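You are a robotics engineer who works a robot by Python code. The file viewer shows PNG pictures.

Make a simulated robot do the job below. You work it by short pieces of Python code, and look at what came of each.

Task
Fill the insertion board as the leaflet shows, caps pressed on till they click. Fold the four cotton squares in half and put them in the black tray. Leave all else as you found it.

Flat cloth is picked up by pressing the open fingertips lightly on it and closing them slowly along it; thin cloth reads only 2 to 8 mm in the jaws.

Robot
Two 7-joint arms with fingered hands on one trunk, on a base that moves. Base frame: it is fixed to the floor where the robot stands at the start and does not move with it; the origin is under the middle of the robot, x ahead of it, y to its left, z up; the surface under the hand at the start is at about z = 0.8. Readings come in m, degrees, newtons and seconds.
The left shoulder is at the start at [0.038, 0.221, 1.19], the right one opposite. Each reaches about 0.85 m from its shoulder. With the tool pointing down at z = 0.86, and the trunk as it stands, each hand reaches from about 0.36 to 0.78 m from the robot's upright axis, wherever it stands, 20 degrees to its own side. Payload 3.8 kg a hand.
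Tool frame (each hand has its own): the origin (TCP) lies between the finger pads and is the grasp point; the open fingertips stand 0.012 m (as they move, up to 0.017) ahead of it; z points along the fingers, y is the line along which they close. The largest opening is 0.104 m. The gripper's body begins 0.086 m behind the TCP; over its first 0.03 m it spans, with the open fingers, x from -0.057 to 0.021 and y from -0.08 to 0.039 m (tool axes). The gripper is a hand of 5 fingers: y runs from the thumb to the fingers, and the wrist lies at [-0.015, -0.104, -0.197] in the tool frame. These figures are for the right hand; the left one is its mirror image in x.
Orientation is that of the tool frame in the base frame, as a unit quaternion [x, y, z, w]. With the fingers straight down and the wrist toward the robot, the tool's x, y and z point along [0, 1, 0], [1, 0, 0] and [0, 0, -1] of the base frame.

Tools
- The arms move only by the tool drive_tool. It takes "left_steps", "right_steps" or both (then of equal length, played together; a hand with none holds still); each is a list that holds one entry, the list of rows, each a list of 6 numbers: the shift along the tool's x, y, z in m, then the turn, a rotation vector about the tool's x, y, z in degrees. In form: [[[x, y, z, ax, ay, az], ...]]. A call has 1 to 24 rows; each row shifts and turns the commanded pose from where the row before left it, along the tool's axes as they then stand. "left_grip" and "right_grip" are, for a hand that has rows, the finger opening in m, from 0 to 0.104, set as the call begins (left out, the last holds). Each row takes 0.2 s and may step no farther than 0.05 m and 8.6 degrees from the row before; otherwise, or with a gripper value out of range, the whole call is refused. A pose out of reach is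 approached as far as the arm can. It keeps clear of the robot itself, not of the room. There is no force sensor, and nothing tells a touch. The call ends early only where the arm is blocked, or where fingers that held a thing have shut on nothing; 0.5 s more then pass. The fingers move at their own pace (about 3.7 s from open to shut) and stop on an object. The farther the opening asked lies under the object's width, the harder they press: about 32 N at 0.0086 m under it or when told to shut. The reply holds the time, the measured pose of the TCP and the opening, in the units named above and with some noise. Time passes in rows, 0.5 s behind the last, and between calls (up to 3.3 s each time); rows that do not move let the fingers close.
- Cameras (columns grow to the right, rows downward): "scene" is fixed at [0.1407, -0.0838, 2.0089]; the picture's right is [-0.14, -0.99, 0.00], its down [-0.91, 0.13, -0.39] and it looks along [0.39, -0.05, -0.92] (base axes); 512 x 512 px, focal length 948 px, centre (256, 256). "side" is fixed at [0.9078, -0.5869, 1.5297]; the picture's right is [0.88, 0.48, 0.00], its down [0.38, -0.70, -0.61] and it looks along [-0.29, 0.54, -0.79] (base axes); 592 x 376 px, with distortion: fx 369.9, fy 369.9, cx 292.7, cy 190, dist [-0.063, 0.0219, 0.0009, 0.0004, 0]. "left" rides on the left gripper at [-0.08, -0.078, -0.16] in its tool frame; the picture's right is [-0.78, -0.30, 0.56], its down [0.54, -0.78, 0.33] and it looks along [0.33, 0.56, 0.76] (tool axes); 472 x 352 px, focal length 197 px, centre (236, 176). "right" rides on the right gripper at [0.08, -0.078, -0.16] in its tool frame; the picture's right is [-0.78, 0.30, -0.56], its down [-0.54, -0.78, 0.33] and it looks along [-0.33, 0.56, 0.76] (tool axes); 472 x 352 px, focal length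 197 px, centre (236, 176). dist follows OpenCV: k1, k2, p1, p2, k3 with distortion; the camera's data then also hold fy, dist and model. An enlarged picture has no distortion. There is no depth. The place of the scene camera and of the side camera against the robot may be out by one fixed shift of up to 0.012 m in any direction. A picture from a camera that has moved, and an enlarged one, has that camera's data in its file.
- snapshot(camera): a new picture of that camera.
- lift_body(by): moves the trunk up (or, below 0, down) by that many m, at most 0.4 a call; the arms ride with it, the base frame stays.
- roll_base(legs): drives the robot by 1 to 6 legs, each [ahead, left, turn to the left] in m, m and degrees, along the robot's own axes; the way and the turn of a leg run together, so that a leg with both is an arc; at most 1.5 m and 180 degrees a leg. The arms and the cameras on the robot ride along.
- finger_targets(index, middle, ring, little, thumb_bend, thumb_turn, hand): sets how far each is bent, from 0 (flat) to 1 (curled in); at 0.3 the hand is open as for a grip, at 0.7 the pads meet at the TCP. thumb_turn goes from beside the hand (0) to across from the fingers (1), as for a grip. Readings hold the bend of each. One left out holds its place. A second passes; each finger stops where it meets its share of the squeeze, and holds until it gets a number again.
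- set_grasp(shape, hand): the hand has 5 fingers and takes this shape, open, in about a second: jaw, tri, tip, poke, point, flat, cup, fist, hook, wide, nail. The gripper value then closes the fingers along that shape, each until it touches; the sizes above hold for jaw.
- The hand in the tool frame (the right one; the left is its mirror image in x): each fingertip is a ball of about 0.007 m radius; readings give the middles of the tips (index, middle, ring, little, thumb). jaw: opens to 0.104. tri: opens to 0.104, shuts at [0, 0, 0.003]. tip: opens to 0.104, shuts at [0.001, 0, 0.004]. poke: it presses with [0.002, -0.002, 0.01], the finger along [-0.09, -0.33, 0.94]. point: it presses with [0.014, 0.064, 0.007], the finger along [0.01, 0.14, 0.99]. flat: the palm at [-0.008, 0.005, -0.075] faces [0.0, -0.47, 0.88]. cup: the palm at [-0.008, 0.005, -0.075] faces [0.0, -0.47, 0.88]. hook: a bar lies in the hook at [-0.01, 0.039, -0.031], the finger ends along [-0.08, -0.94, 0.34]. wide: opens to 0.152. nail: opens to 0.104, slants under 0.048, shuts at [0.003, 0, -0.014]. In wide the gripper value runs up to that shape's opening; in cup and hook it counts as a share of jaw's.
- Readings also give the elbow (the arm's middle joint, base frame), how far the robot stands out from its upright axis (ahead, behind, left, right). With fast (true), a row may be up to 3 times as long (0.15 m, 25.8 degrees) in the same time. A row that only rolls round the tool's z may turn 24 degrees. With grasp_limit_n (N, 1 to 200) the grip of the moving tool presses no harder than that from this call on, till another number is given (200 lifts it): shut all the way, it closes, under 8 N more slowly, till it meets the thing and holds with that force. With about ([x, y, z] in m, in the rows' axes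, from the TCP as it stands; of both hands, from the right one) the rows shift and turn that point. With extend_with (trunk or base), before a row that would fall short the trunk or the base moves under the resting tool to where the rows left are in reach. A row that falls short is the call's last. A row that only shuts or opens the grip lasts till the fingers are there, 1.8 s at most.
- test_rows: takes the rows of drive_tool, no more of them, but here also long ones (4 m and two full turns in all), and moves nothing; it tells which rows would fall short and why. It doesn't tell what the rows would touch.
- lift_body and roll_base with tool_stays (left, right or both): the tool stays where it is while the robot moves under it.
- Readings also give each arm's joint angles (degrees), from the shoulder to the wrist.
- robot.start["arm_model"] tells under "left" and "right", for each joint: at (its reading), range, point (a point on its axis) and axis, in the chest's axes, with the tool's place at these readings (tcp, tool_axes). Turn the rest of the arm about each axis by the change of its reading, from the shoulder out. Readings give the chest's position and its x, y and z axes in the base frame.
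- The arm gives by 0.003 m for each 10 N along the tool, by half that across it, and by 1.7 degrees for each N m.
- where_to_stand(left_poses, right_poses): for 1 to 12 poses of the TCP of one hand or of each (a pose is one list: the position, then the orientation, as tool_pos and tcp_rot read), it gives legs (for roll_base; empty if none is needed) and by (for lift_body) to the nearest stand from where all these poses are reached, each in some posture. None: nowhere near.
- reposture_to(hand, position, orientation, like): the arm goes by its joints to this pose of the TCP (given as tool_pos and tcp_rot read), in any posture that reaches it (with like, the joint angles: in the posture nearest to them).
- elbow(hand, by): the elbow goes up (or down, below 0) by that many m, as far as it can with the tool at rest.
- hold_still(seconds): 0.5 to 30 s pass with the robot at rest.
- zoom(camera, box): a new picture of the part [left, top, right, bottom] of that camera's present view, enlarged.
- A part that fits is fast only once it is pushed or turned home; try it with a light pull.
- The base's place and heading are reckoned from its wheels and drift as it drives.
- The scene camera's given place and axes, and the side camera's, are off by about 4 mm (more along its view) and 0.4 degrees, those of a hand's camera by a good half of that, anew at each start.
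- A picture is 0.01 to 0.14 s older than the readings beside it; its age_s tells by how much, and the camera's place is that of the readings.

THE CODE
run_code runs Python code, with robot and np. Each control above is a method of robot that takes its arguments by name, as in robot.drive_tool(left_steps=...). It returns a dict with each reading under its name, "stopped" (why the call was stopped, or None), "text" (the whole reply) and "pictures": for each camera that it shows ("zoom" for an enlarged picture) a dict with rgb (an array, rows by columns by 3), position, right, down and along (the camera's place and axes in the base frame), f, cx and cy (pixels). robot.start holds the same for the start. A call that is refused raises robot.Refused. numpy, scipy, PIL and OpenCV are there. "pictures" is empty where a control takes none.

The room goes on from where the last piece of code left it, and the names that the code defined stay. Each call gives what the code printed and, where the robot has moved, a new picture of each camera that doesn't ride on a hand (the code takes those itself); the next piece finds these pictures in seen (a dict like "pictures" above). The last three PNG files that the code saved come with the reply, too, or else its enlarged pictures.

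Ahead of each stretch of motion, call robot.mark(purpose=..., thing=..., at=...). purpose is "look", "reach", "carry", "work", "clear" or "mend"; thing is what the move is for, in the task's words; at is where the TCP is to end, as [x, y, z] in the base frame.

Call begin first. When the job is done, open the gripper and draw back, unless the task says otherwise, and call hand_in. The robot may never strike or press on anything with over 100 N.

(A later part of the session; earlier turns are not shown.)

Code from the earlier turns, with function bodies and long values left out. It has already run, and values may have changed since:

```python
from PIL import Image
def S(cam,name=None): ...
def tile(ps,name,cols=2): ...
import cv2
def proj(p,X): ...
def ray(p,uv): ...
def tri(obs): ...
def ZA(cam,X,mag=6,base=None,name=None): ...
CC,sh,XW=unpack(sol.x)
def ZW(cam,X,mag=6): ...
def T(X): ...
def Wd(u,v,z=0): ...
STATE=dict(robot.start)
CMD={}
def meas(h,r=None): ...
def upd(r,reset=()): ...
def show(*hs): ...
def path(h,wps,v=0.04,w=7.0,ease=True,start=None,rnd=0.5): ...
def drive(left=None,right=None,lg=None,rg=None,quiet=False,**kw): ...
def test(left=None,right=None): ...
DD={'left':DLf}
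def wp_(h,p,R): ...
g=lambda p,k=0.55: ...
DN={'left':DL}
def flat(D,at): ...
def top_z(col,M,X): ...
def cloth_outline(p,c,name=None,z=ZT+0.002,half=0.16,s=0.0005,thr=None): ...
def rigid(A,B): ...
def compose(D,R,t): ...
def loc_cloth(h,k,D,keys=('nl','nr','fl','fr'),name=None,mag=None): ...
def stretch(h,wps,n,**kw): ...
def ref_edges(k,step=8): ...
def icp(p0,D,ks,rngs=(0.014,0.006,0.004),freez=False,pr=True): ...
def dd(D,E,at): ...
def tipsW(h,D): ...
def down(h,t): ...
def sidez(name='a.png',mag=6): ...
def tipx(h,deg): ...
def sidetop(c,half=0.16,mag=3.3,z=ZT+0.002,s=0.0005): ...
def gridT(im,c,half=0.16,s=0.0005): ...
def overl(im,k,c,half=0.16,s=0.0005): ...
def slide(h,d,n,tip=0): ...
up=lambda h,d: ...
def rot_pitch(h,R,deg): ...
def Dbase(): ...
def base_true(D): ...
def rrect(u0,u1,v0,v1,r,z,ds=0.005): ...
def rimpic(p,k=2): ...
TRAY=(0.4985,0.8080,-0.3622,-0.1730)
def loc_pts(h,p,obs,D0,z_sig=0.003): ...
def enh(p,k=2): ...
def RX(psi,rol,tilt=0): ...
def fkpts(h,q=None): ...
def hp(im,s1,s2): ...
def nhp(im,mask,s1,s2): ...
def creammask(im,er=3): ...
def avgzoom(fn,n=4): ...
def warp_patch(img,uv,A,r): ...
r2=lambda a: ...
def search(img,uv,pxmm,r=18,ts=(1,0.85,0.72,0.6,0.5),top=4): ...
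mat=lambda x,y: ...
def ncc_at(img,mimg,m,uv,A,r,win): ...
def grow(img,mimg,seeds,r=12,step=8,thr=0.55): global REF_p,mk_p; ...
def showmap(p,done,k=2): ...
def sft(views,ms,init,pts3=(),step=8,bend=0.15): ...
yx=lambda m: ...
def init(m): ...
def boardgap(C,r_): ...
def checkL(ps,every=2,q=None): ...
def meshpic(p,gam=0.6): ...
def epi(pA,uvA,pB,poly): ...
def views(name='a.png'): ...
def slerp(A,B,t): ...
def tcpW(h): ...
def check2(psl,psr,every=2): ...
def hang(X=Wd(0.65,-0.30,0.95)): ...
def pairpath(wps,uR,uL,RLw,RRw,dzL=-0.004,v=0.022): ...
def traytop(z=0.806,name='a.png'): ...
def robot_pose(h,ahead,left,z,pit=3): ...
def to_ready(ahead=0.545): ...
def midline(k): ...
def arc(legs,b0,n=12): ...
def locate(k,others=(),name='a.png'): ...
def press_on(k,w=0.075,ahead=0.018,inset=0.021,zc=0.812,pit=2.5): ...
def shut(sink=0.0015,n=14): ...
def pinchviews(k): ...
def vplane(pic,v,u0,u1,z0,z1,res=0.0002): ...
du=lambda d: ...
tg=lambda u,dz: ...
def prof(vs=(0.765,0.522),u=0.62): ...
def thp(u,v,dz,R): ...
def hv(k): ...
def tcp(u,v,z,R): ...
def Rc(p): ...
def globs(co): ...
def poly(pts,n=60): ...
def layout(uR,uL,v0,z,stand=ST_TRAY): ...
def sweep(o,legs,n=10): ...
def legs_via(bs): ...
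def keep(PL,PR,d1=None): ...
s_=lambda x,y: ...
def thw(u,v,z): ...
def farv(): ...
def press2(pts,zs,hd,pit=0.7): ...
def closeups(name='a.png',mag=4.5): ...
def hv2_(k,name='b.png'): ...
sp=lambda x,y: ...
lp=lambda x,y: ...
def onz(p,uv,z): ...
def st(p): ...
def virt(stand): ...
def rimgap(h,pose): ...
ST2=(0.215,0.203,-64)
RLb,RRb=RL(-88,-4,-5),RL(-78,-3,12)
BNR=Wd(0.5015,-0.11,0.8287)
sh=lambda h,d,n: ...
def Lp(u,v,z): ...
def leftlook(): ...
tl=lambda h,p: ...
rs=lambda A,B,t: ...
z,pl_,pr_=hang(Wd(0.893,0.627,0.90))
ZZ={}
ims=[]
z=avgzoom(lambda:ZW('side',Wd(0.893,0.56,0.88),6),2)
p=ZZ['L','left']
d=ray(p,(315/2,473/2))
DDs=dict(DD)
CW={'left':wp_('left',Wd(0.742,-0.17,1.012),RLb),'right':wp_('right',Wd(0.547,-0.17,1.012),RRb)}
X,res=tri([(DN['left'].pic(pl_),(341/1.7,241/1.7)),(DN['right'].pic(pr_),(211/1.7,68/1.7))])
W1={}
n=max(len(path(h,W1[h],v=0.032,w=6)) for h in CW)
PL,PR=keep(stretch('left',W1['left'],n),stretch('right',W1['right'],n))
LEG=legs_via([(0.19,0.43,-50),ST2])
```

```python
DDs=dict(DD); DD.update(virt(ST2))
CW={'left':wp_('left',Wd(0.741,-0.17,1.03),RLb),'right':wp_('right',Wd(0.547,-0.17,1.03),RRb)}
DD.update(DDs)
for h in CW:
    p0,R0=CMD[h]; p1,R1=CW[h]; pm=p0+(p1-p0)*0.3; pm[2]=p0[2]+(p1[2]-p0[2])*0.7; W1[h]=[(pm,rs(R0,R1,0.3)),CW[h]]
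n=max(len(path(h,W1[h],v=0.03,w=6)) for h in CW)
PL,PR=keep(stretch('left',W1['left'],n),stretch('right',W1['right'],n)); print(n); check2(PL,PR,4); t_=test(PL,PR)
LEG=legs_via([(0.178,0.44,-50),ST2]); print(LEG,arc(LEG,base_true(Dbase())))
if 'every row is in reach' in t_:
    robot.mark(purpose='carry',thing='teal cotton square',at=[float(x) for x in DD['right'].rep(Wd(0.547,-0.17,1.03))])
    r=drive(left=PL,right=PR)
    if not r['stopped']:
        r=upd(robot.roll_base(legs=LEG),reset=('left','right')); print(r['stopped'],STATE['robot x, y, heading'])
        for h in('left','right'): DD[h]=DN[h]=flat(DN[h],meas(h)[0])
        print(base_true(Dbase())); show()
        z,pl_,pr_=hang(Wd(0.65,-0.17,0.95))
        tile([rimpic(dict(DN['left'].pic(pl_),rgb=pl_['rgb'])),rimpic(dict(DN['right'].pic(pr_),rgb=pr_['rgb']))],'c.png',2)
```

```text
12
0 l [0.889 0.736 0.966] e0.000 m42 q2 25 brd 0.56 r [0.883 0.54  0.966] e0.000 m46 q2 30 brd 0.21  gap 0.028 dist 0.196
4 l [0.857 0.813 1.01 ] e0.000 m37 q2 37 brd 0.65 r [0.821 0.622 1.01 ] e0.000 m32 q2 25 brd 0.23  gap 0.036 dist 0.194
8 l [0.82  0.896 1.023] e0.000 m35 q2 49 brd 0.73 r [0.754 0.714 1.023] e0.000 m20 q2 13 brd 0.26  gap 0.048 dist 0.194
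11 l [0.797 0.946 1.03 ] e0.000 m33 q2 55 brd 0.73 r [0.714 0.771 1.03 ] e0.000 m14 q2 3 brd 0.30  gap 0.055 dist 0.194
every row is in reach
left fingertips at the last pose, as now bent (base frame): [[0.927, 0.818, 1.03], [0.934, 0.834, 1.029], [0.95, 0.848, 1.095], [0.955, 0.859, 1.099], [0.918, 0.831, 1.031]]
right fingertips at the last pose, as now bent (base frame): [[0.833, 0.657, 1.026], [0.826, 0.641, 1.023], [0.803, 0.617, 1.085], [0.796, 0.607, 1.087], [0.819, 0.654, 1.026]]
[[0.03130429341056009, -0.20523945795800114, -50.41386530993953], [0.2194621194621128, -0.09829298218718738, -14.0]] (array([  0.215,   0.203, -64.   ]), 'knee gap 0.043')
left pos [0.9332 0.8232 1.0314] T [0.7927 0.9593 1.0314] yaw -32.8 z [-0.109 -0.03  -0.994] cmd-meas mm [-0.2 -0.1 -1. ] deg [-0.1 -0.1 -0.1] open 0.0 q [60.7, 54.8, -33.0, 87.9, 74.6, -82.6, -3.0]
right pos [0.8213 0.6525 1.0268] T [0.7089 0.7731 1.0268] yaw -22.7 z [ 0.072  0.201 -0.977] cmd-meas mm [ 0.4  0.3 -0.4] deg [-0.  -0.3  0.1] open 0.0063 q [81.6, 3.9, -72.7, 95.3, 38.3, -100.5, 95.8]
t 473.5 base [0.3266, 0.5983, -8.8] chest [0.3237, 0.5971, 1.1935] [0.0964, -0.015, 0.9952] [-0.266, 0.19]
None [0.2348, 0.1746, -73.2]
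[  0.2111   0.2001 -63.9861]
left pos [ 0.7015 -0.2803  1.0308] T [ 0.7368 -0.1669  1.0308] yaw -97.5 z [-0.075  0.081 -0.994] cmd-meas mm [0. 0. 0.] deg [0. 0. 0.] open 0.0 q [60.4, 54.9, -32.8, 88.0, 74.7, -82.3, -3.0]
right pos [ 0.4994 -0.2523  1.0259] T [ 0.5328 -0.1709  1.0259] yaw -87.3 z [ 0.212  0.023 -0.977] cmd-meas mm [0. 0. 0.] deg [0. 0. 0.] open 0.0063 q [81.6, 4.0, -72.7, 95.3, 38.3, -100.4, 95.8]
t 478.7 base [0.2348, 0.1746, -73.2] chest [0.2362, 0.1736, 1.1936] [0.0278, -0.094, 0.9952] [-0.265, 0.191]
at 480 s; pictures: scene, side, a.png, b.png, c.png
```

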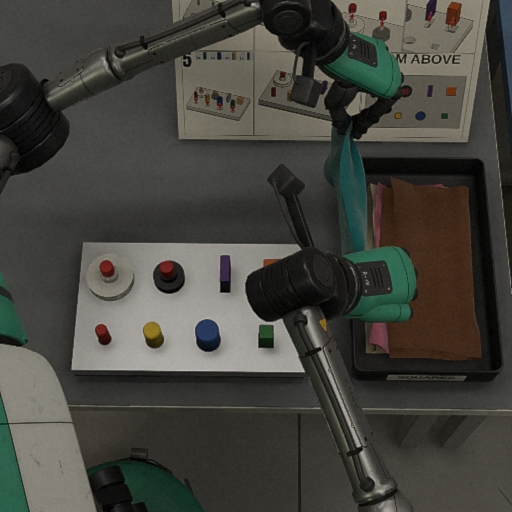

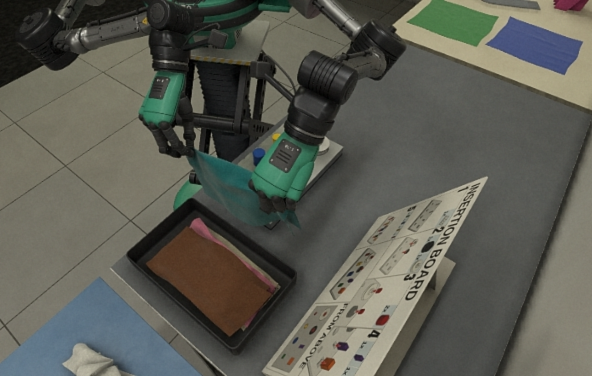

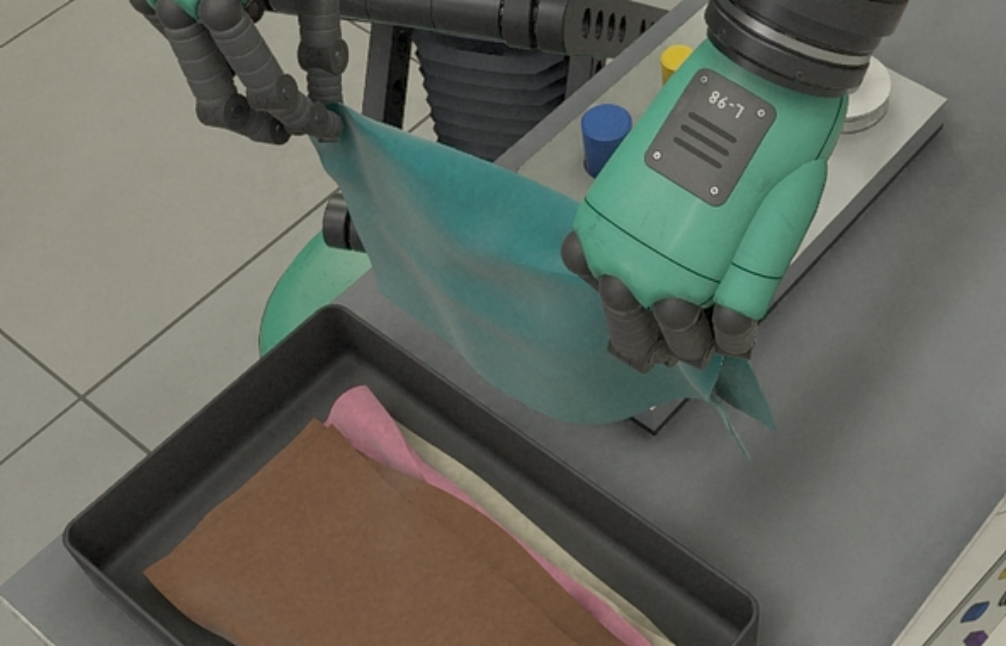

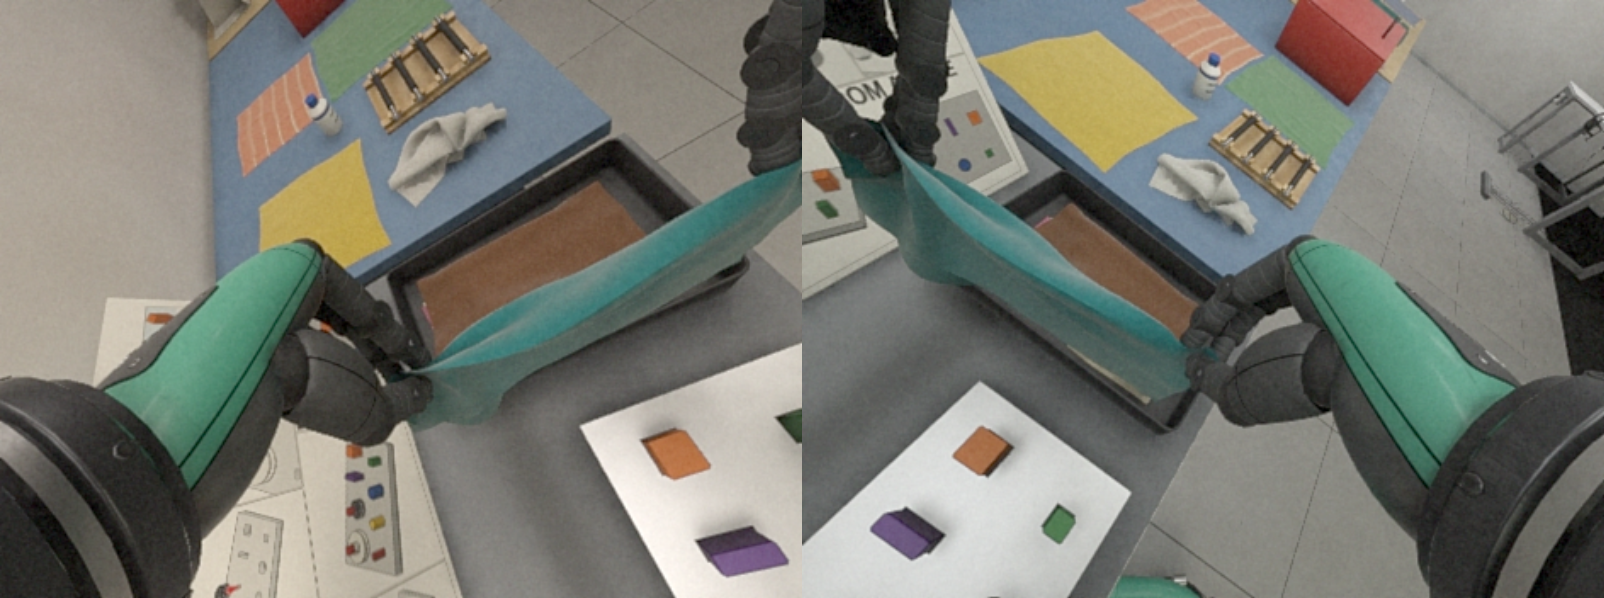

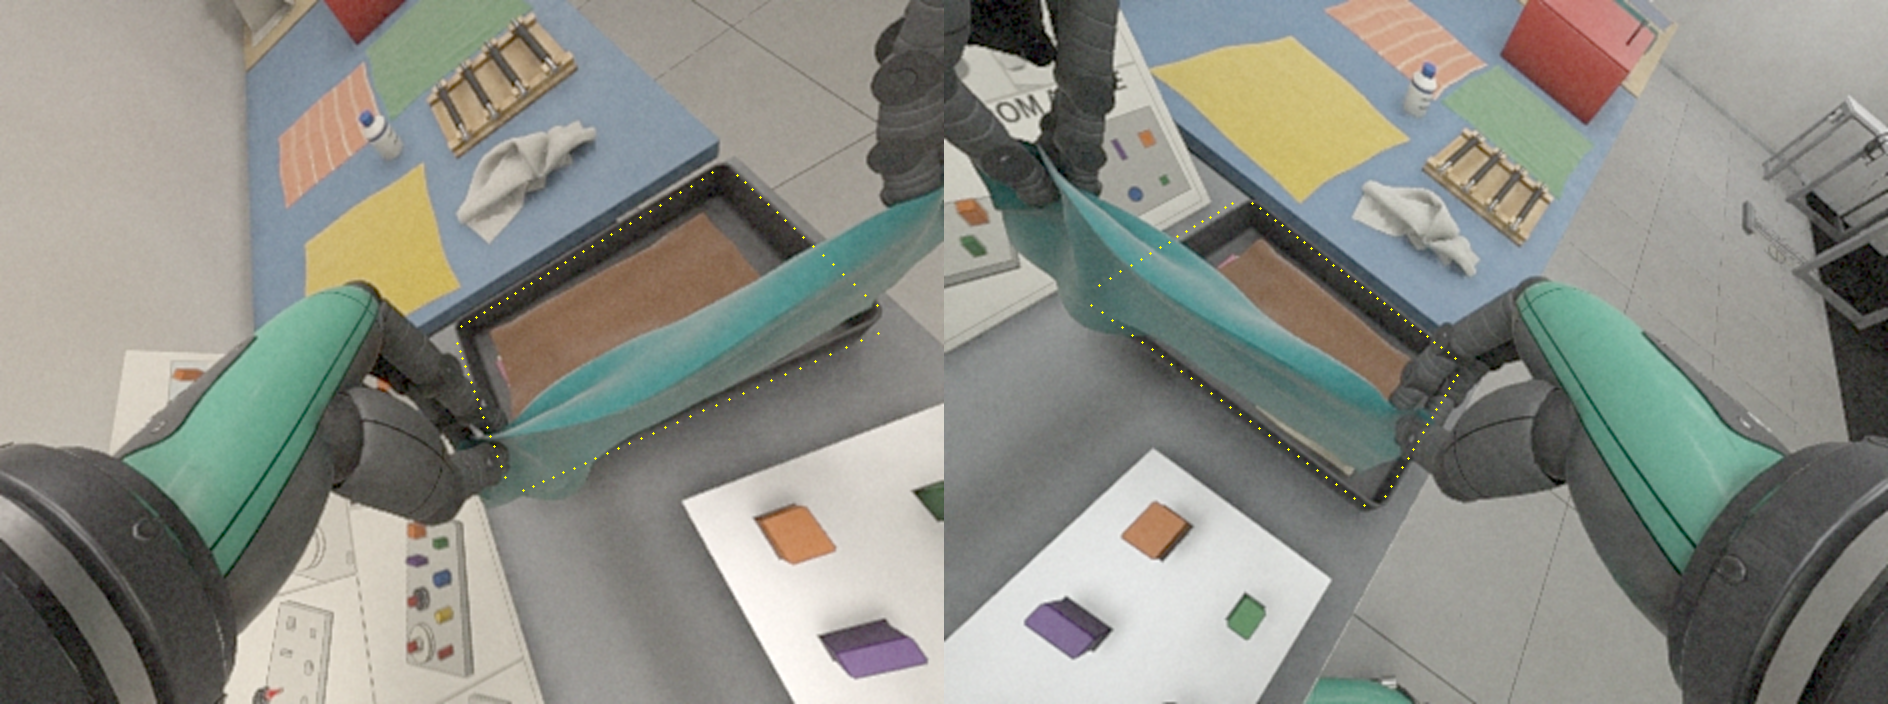

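```python
u0,u1,v0,v1=TRAY; c_=0.003
DN['right']=loc_pts('right',pr_,[(XW['b_fr'],(209/2,448/2),0.7),(BNR,(387/2,579/2),0.7),(XW['leaf_r'],(265/2,205/2),1.0),(Wd(u0+c_,v1-c_,0.848),((1376-944)/2,509/2),2),(Wd(u1-c_,v0+c_,0.848),((1251-944)/2,201/2),2)],DN['right'])
DN['left']=loc_pts('left',pl_,[(XW['b_fr'],(682/2,498/2),0.7),(Wd(u0+c_,v0+c_,0.848),(723/2,163/2),1.5),(Wd(u1-c_,v0+c_,0.848),(456/2,324/2),1.5),(Wd(u0+c_,v1-c_,0.848),(880/2,313/2),1.5)],DN['left'])
for h in DN:
    DD[h]=DN[h]=flat(DN[h],meas(h)[0]); t=tipsW(h,DN[h]); print(h,'TCP',T(DN[h].W(meas(h)[0])).round(4),'pinch',T((t[0]+t[1]+2*t[4])/4).round(4),STATE[h+'_fingertips'])
print(base_true(Dbase()))
ZS=avgzoom(lambda:ZW('side',Wd(0.66,-0.17,0.955),3.2),2); ZC=avgzoom(lambda:ZW('scene',Wd(0.69,-0.18,0.955),3.0),2)
Image.fromarray(cv2.resize(g(ZS,0.6),None,fx=2.5,fy=2.5,interpolation=cv2.INTER_CUBIC)).save('a.png'); Image.fromarray(cv2.resize(g(ZC,0.6),None,fx=2,fy=2,interpolation=cv2.INTER_CUBIC)).save('b.png')
ims=[]
for e_,X in(('L',Wd(0.75,-0.165,0.95)),('R',Wd(0.54,-0.17,0.92))):
    for h in('left','right'):
        p=S(h); z=avgzoom(lambda:ZA(h,DN[h].rep(X),3.5,p),2); ZZ[e_,h]=dict(DN[h].pic(z),rgb=z['rgb']); ims.append(cv2.resize(g(z,0.6),None,fx=2,fy=2,interpolation=cv2.INTER_CUBIC))
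tile(ims,'c.png',2)
```

```text
right [2.2 6.1 1. ] [-0.23 -0.16  0.41] res [ 0.2  0.7 -0.6 -0.   0.1 -0.9  0.9 -0.8  0.2  0. ]
left [ 3.6 11.9  1.6] [-0.07  0.06  0.59] res [ 0.   0.5 -0.3 -0.5  0.2 -0.5 -0.1 -0.3]
left TCP [ 0.7441 -0.1669  1.0321] pinch [ 0.7434 -0.1571  1.0307] [[-0.0087, -0.0026, 0.0021], [0.0097, -0.0045, 0.0023], [0.0254, -0.0039, -0.0661], [0.0371, -0.0063, -0.0708], [-0.0009, -0.0157, 0.002]]
right TCP [ 0.5459 -0.1686  1.0308] pinch [ 0.547  -0.1713  1.0288] [[0.0089, 0.0091, 0.0032], [-0.0079, 0.0091, 0.0024], [-0.026, -0.0043, -0.0651], [-0.0371, -0.0052, -0.0701], [-0.0003, -0.0032, 0.0011]]
[  0.2102   0.2053 -63.4851]
at 480 s; pictures: a.png, b.png, c.png
```

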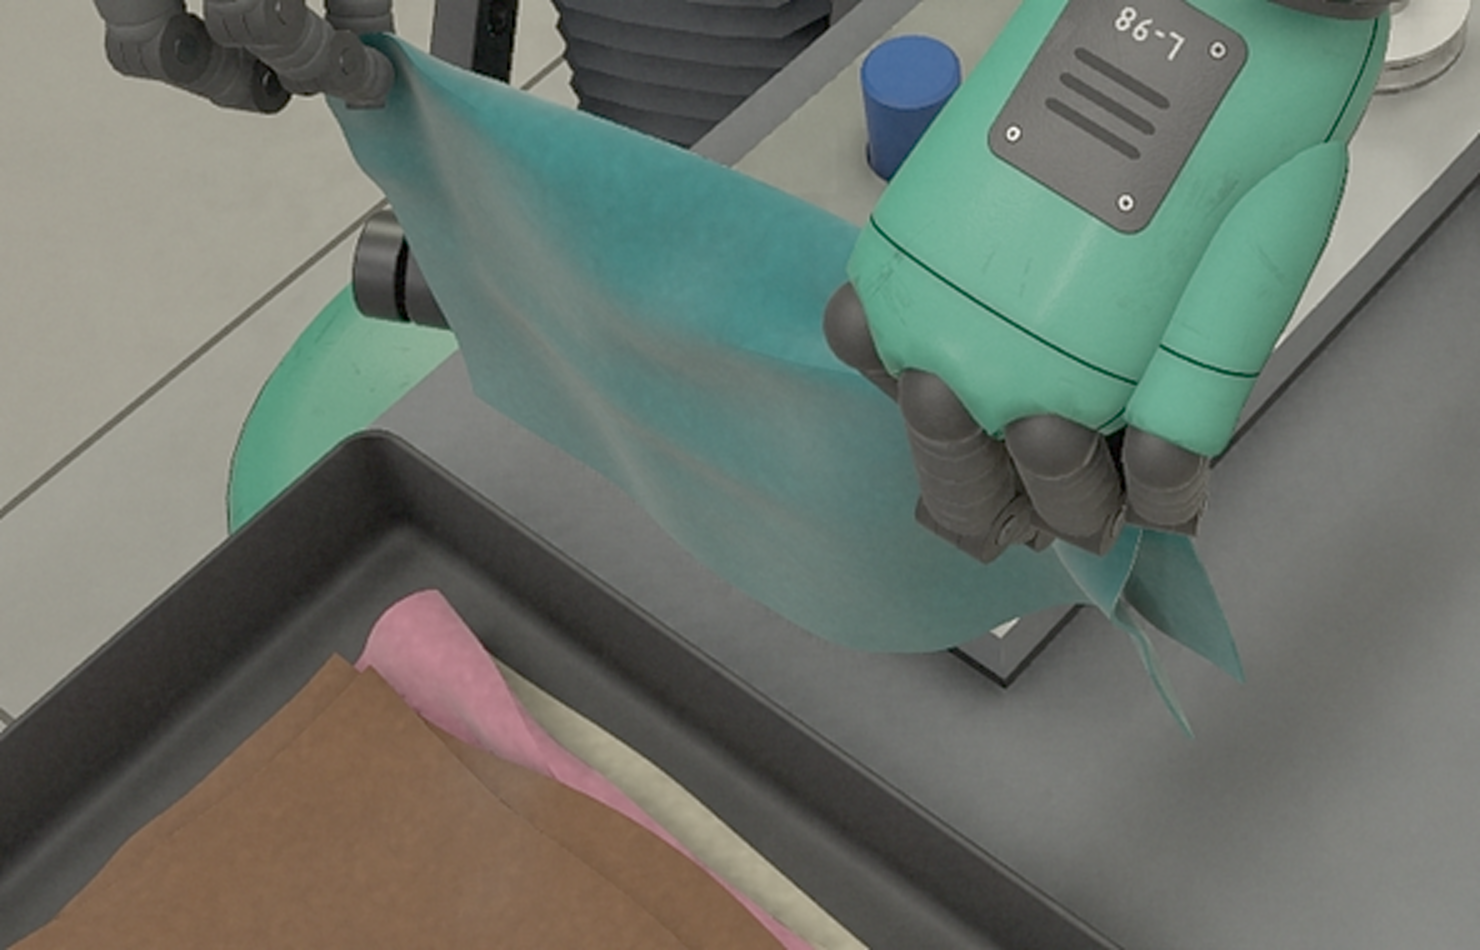

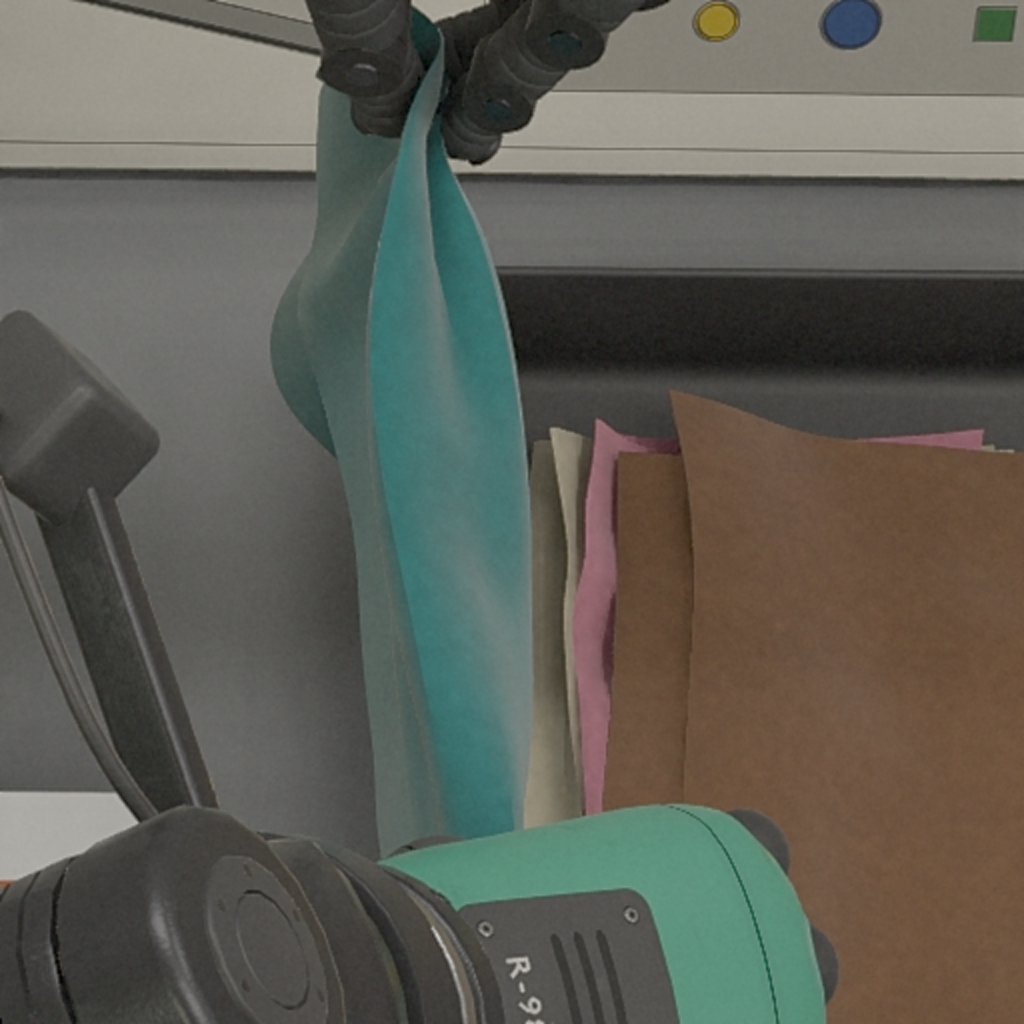

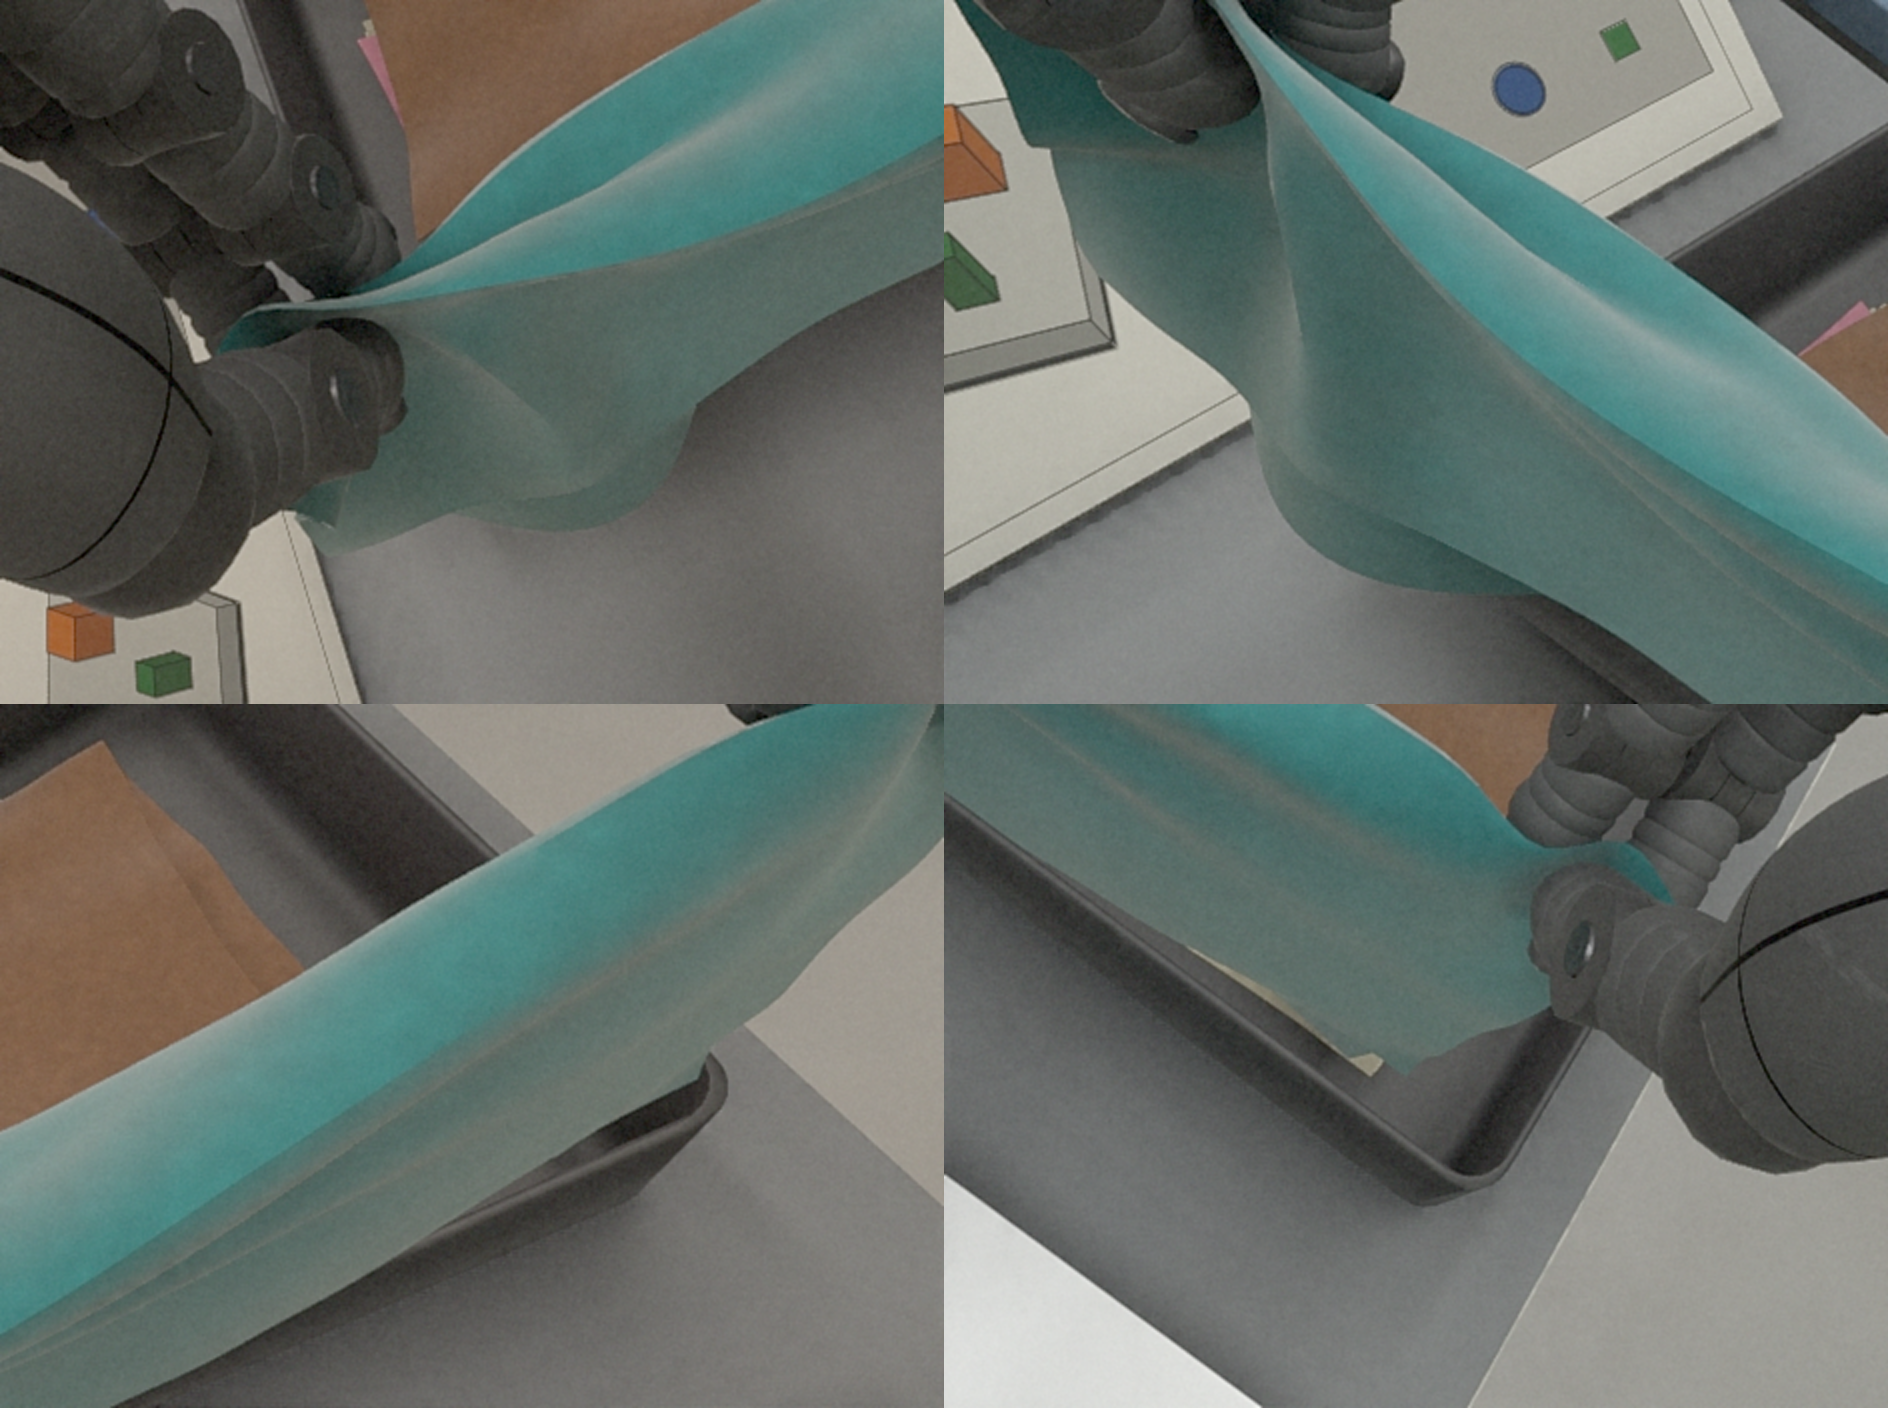

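```python
import itertools
Rr_=[(84,146),(134,243),(107,147)]; Ll_=[(335,525),(328,557),(296,510)]; Ss_=[(1243,681),(1192,738),(1113,613)]
for s_i in Ss_:
    for r_i in Rr_:
        X,res=tri([(ZS,np.array(s_i)/2.5),(ZZ['L','right'],np.array(r_i)/2)]); print('side',s_i,'right',r_i,T(X).round(3),np.round(res,4),'-> left px',(proj(ZZ['L','left'],X)[0]*2).round(),'scene',(proj(ZC,X)[0]*2).round())
X,res=tri([(ZZ['R','left'],(698/2,(1076-704)/2)),(ZZ['R','right'],((1407-944)/2,(1076-704)/2))]); print('near R',T(X).round(3),res,(proj(ZS,X)[0]*2.5).round())
def onv(p,uv,v):
    d=ray(p,uv); k=(v-T(p['position'])[1])/T(d)[1]; return T(p['position']+k*d).round(3)
for uv in[(476,397),(560,447),(640,510),(760,600),(830,640),(900,653),(1000,632),(1090,603)]:
    print(uv,[onv(ZS,np.array(uv)/2.5,v) for v in(-0.185,-0.17,-0.155)])
print('bulge',tri([(ZZ['L','left'],(575/2,530/2)),(ZC,(272/2,350/2))])[0].round(3), T(tri([(ZZ['L','left'],(575/2,530/2)),(ZC,(272/2,350/2))])[0]).round(3))
```

```text
side (1243, 681) right (84, 146) [ 0.796 -0.149  0.971] [0.0028 0.0028] -> left px [241. 522.] scene [360.  28.]
side (1243, 681) right (134, 243) [ 0.79  -0.144  0.957] [0.0011 0.0011] -> left px [310. 540.] scene [331.  85.]
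side (1243, 681) right (107, 147) [ 0.795 -0.151  0.971] [0.0015 0.0015] -> left px [242. 514.] scene [365.  31.]
side (1192, 738) right (84, 146) [ 0.797 -0.157  0.965] [0.0106 0.0106] -> left px [242. 481.] scene [395.  42.]
side (1192, 738) right (134, 243) [ 0.791 -0.152  0.951] [0.0091 0.0091] -> left px [310. 499.] scene [366.  99.]
side (1192, 738) right (107, 147) [ 0.796 -0.158  0.965] [0.0093 0.0093] -> left px [243. 474.] scene [400.  45.]
side (1113, 613) right (84, 146) [ 0.773 -0.152  0.988] [0.0124 0.0124] -> left px [299. 452.] scene [383.  80.]
side (1113, 613) right (134, 243) [ 0.767 -0.148  0.976] [0.011 0.011] -> left px [368. 471.] scene [355. 134.]
side (1113, 613) right (107, 147) [ 0.773 -0.153  0.988] [0.0112 0.0112] -> left px [301. 445.] scene [387.  83.]
near R [ 0.54  -0.163  0.926] [0.0006073553153215644, 0.0006073553153216305] [441. 295.]
(476, 397) [array([ 0.578, -0.185,  0.935]), array([ 0.553, -0.17 ,  0.899]), array([ 0.528, -0.155,  0.863])]
(560, 447) [array([ 0.609, -0.185,  0.939]), array([ 0.585, -0.17 ,  0.903]), array([ 0.562, -0.155,  0.868])]
(640, 510) [array([ 0.635, -0.185,  0.935]), array([ 0.614, -0.17 ,  0.899]), array([ 0.592, -0.155,  0.863])]
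(760, 600) [array([ 0.675, -0.185,  0.932]), array([ 0.655, -0.17 ,  0.895]), array([ 0.636, -0.155,  0.859])]
(830, 640) [array([ 0.698, -0.185,  0.936]), array([ 0.68, -0.17,  0.9 ]), array([ 0.662, -0.155,  0.864])]
(900, 653) [array([ 0.722, -0.185,  0.953]), array([ 0.705, -0.17 ,  0.918]), array([ 0.689, -0.155,  0.883])]
(1000, 632) [array([ 0.754, -0.185,  0.993]), array([ 0.739, -0.17 ,  0.96 ]), array([ 0.725, -0.155,  0.928])]
(1090, 603) [array([ 0.78 , -0.185,  1.028]), array([ 0.767, -0.17 ,  0.998]), array([ 0.754, -0.155,  0.968])]
bulge [ 0.728 -0.252  0.897] [ 0.759 -0.135  0.897]
at 480 s; pictures: none, as the robot has not moved
```

```python
OFFV={'left':-0.010,'right':0.003}
def pp(rows,uR=0.551,uL=0.746):
    "rows: pinch v left, z left, pinch v right, z right"
    A=[];B=[]
    for vl,zl_,vr,zr_ in rows:
        du=np.sqrt(0.196**2-(zl_-zr_)**2-(vl-vr)**2); m=(uR+uL)/2
        A.append(wp_('left',Wd(m+du/2,vl+OFFV['left'],zl_+0.0015),RLb)); B.append(wp_('right',Wd(m-du/2,vr+OFFV['right'],zr_+0.002),RRb))
    return A,B
PL,PR=pp([(-0.163,1.024,-0.174,1.026),(-0.176,1.008,-0.183,1.018),(-0.191,0.987,-0.193,1.005),(-0.203,0.965,-0.201,0.990),(-0.210,0.948,-0.207,0.976),(-0.215,0.936,-0.213,0.964),(-0.221,0.927,-0.220,0.953),(-0.226,0.920,-0.225,0.943),(-0.229,0.914,-0.227,0.934),(-0.231,0.911,-0.228,0.928)])
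check2(PL,PR,3); t_=test(PL,PR); print(rimgap('left',PL[-1]),rimgap('right',PR[-1]))
def traylook(X=Wd(0.655,-0.23,0.86)):
    global ZS,ZC
    ZS=avgzoom(lambda:ZW('side',X,3.0),2); ZC=avgzoom(lambda:ZW('scene',X,2.4),2)
    tile([cv2.resize(g(ZS,0.6),None,fx=1.9,fy=1.9,interpolation=cv2.INTER_CUBIC),cv2.resize(g(ZC,0.6),(714,714),interpolation=cv2.INTER_CUBIC)],'a.png',2)
    ims=[]
    for e_,X in(('L',Wd(0.75,-0.225,0.845)),('R',Wd(0.56,-0.225,0.845))):
        for h in('left','right'):
            p=S(h); z=avgzoom(lambda:ZA(h,DN[h].rep(X),3.0,p),2); ZZ[e_,h]=dict(DN[h].pic(z),rgb=z['rgb']); ims.append(cv2.resize(g(z,0.55),None,fx=2,fy=2,interpolation=cv2.INTER_CUBIC))
    tile(ims,'b.png',2)
if 'every row is in reach' in t_:
    robot.mark(purpose='carry',thing='teal cotton square',at=[float(x) for x in PR[-1][0]])
    drive(left=PL,right=PR); traylook()
```

```text
0 l [ 0.746 -0.173  1.025] e0.000 m33 q2 54 brd 0.19 r [ 0.551 -0.171  1.028] e0.000 m15 q2 3 brd 0.19  gap 0.057 dist 0.196
3 l [ 0.746 -0.213  0.966] e0.000 m40 q2 47 brd 0.16 r [ 0.551 -0.198  0.992] e0.000 m21 q2 6 brd 0.16  gap 0.064 dist 0.197
6 l [ 0.746 -0.231  0.928] e0.000 m44 q2 43 brd 0.15 r [ 0.551 -0.217  0.955] e0.000 m27 q2 7 brd 0.13  gap 0.064 dist 0.197
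9 l [ 0.746 -0.241  0.912] e0.000 m46 q2 40 brd 0.14 r [ 0.551 -0.225  0.93 ] e0.000 m30 q2 8 brd 0.12  gap 0.063 dist 0.197
every row is in reach
left fingertips at the last pose, as now bent (base frame): [[0.683, -0.349, 0.911], [0.701, -0.351, 0.909], [0.721, -0.358, 0.976], [0.733, -0.358, 0.98], [0.692, -0.337, 0.911]]
right fingertips at the last pose, as now bent (base frame): [[0.504, -0.317, 0.925], [0.487, -0.318, 0.922], [0.455, -0.306, 0.984], [0.443, -0.305, 0.986], [0.495, -0.305, 0.925]]
0.083 0.096
left pos [ 0.6909 -0.3531  0.9122] T [ 0.7377 -0.2405  0.9122] yaw -98.0 z [-0.073  0.081 -0.994] cmd-meas mm [ 0.2 -0.6 -1. ] deg [0.1 0.1 0. ] open 0.0 q [59.4, 40.3, -39.1, 68.1, 66.4, -69.5, -11.7]
right pos [ 0.4952 -0.3082  0.926 ] T [ 0.5374 -0.2268  0.926 ] yaw -87.6 z [ 0.216  0.011 -0.976] cmd-meas mm [-0.5 -0.5 -0.9] deg [0.3 0.2 0.1] open 0.0063 q [74.5, 7.5, -78.9, 86.8, 31.4, -85.3, 93.8]
t 483.1 base [0.2348, 0.1748, -73.2] chest [0.2361, 0.1741, 1.1929] [0.028, -0.0938, 0.9952] [-0.265, 0.191]
at 483 s; pictures: scene, side, b.png
```

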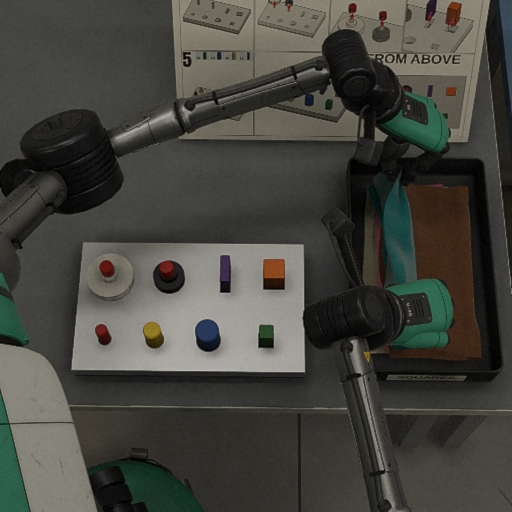

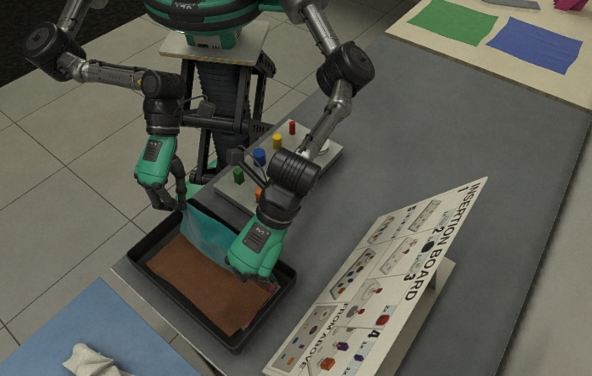

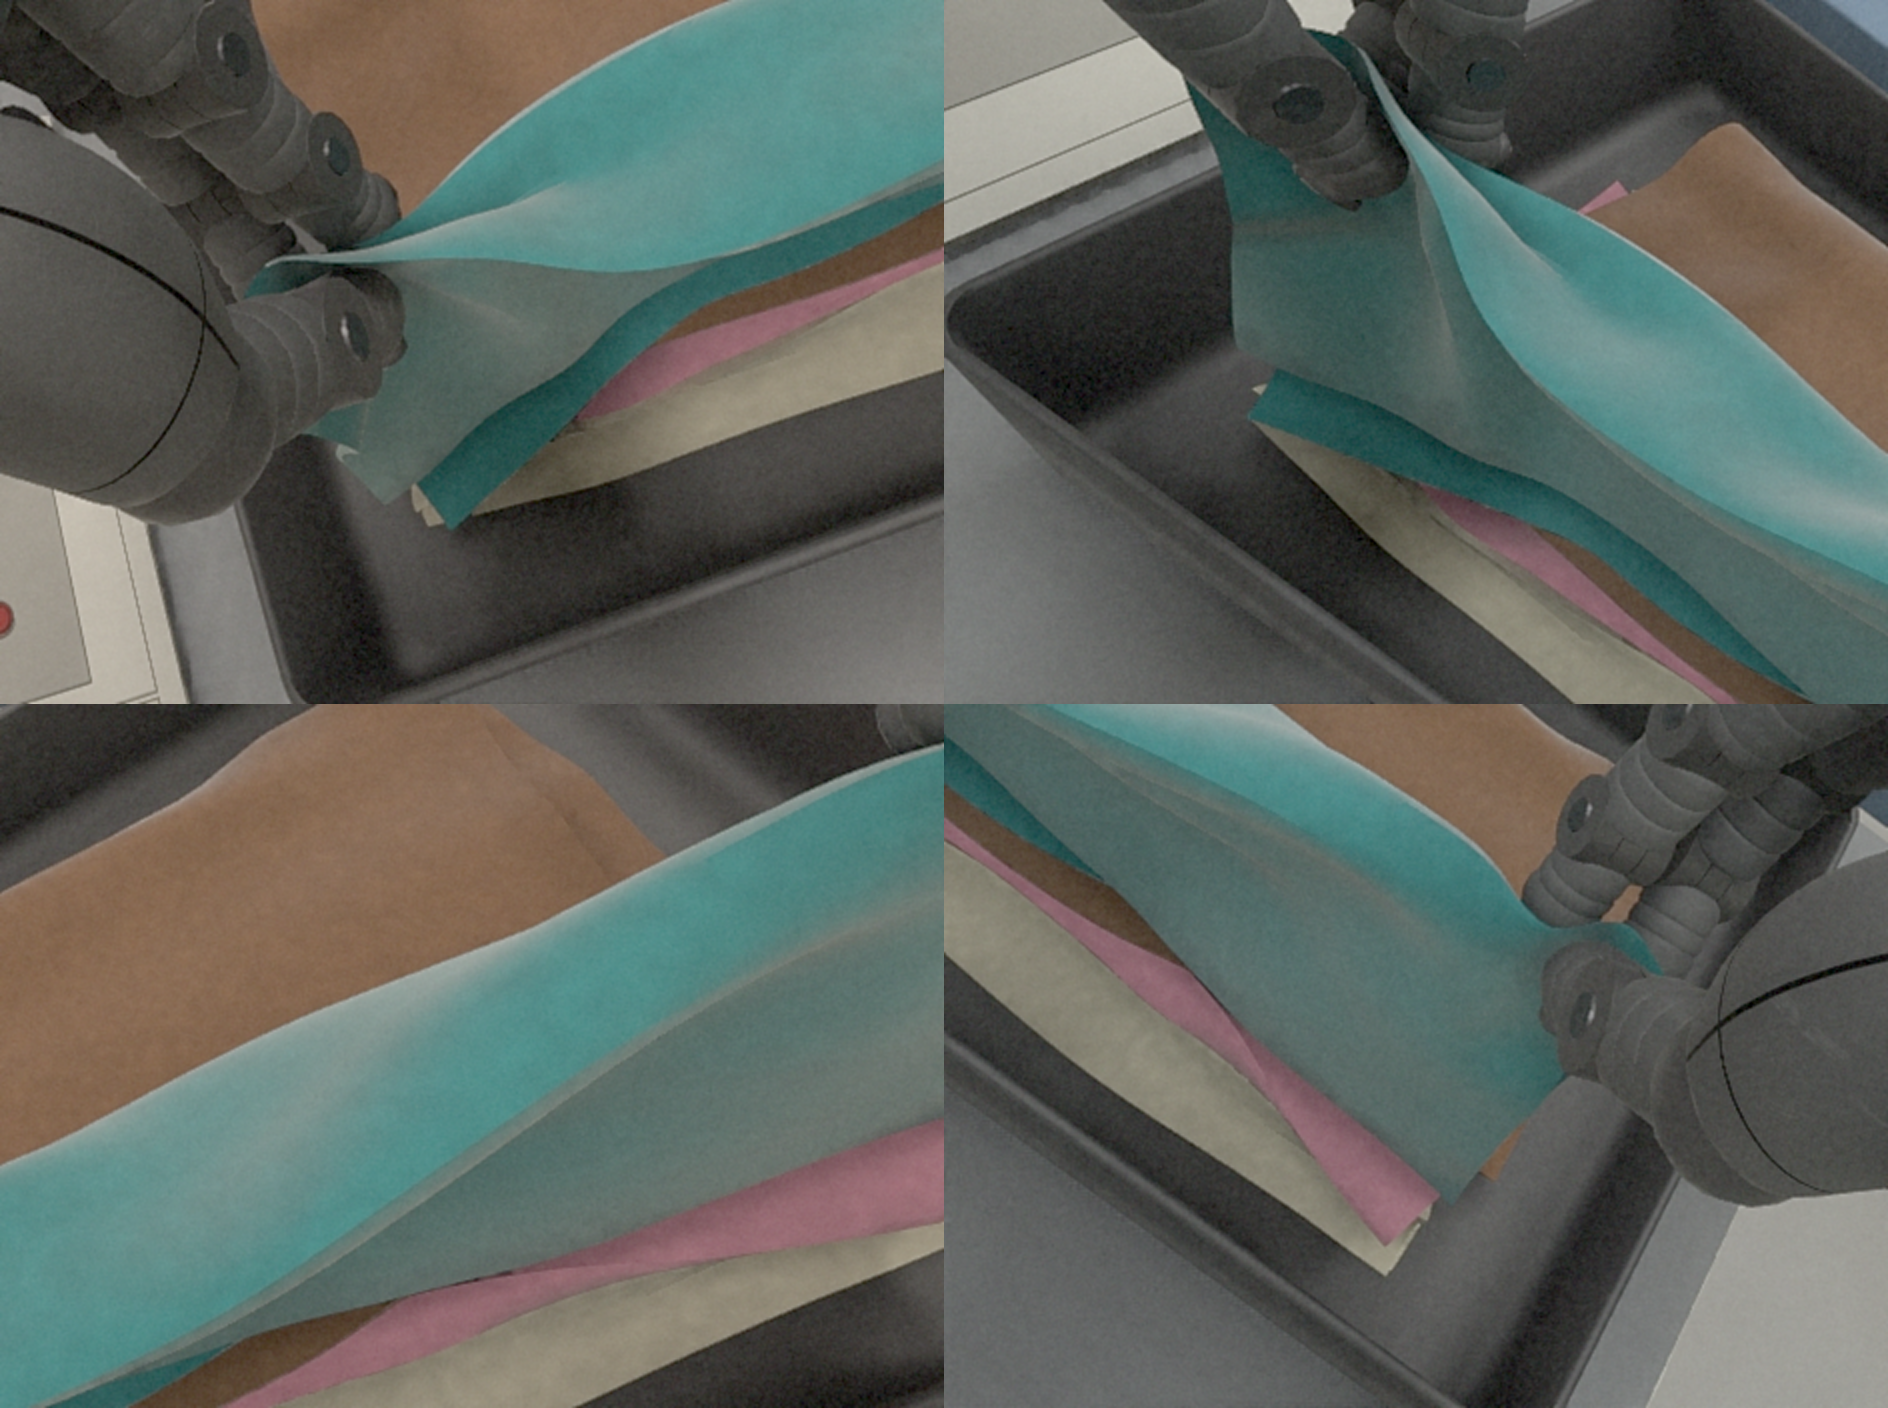

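```python
for nm,a,b in(('far L',(452,529),(307,417)),('near L',(387,504),(294,350))):
    X,res=tri([(ZZ['L','left'],np.array(a)/2),(ZZ['L','right'],np.array(b)/2)]); print(nm,T(X).round(4),np.round(res,4))
def onz(p,uv,z):
    d=ray(p,uv); k=(z-p['position'][2])/d[2]; return T(p['position']+k*d).round(3)
print('near R',[onz(ZZ['R','right'],(508/2,500/2),z) for z in(0.825,0.832,0.84)])
print('far hem mid',[onz(ZZ['L','left'],np.array(q)/2,0.828) for q in((580,415),(700,305),(940,210))])
print('near hem mid',[onz(ZZ['L','left'],np.array(q)/2,0.835) for q in((500,408),(640,305),(700,265))])
Image.fromarray(cv2.resize(g(ZS,0.6),None,fx=2.4,fy=2.4,interpolation=cv2.INTER_CUBIC)).save('a.png'); Image.fromarray(cv2.resize(g(ZC,0.6),None,fx=2,fy=2,interpolation=cv2.INTER_CUBIC)).save('c.png')
```

```text
far L [ 0.7781 -0.1998  0.8146] [0.0015 0.0015]
near L [ 0.7884 -0.2085  0.8213] [0.001 0.001]
near R [array([ 0.532, -0.209,  0.825]), array([ 0.534, -0.207,  0.832]), array([ 0.535, -0.205,  0.84 ])]
far hem mid [array([ 0.738, -0.208,  0.828]), array([ 0.706, -0.218,  0.828]), array([ 0.658, -0.216,  0.828])]
near hem mid [array([ 0.752, -0.214,  0.835]), array([ 0.716, -0.222,  0.835]), array([ 0.702, -0.224,  0.835])]
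at 483 s; pictures: a.png, c.png
```

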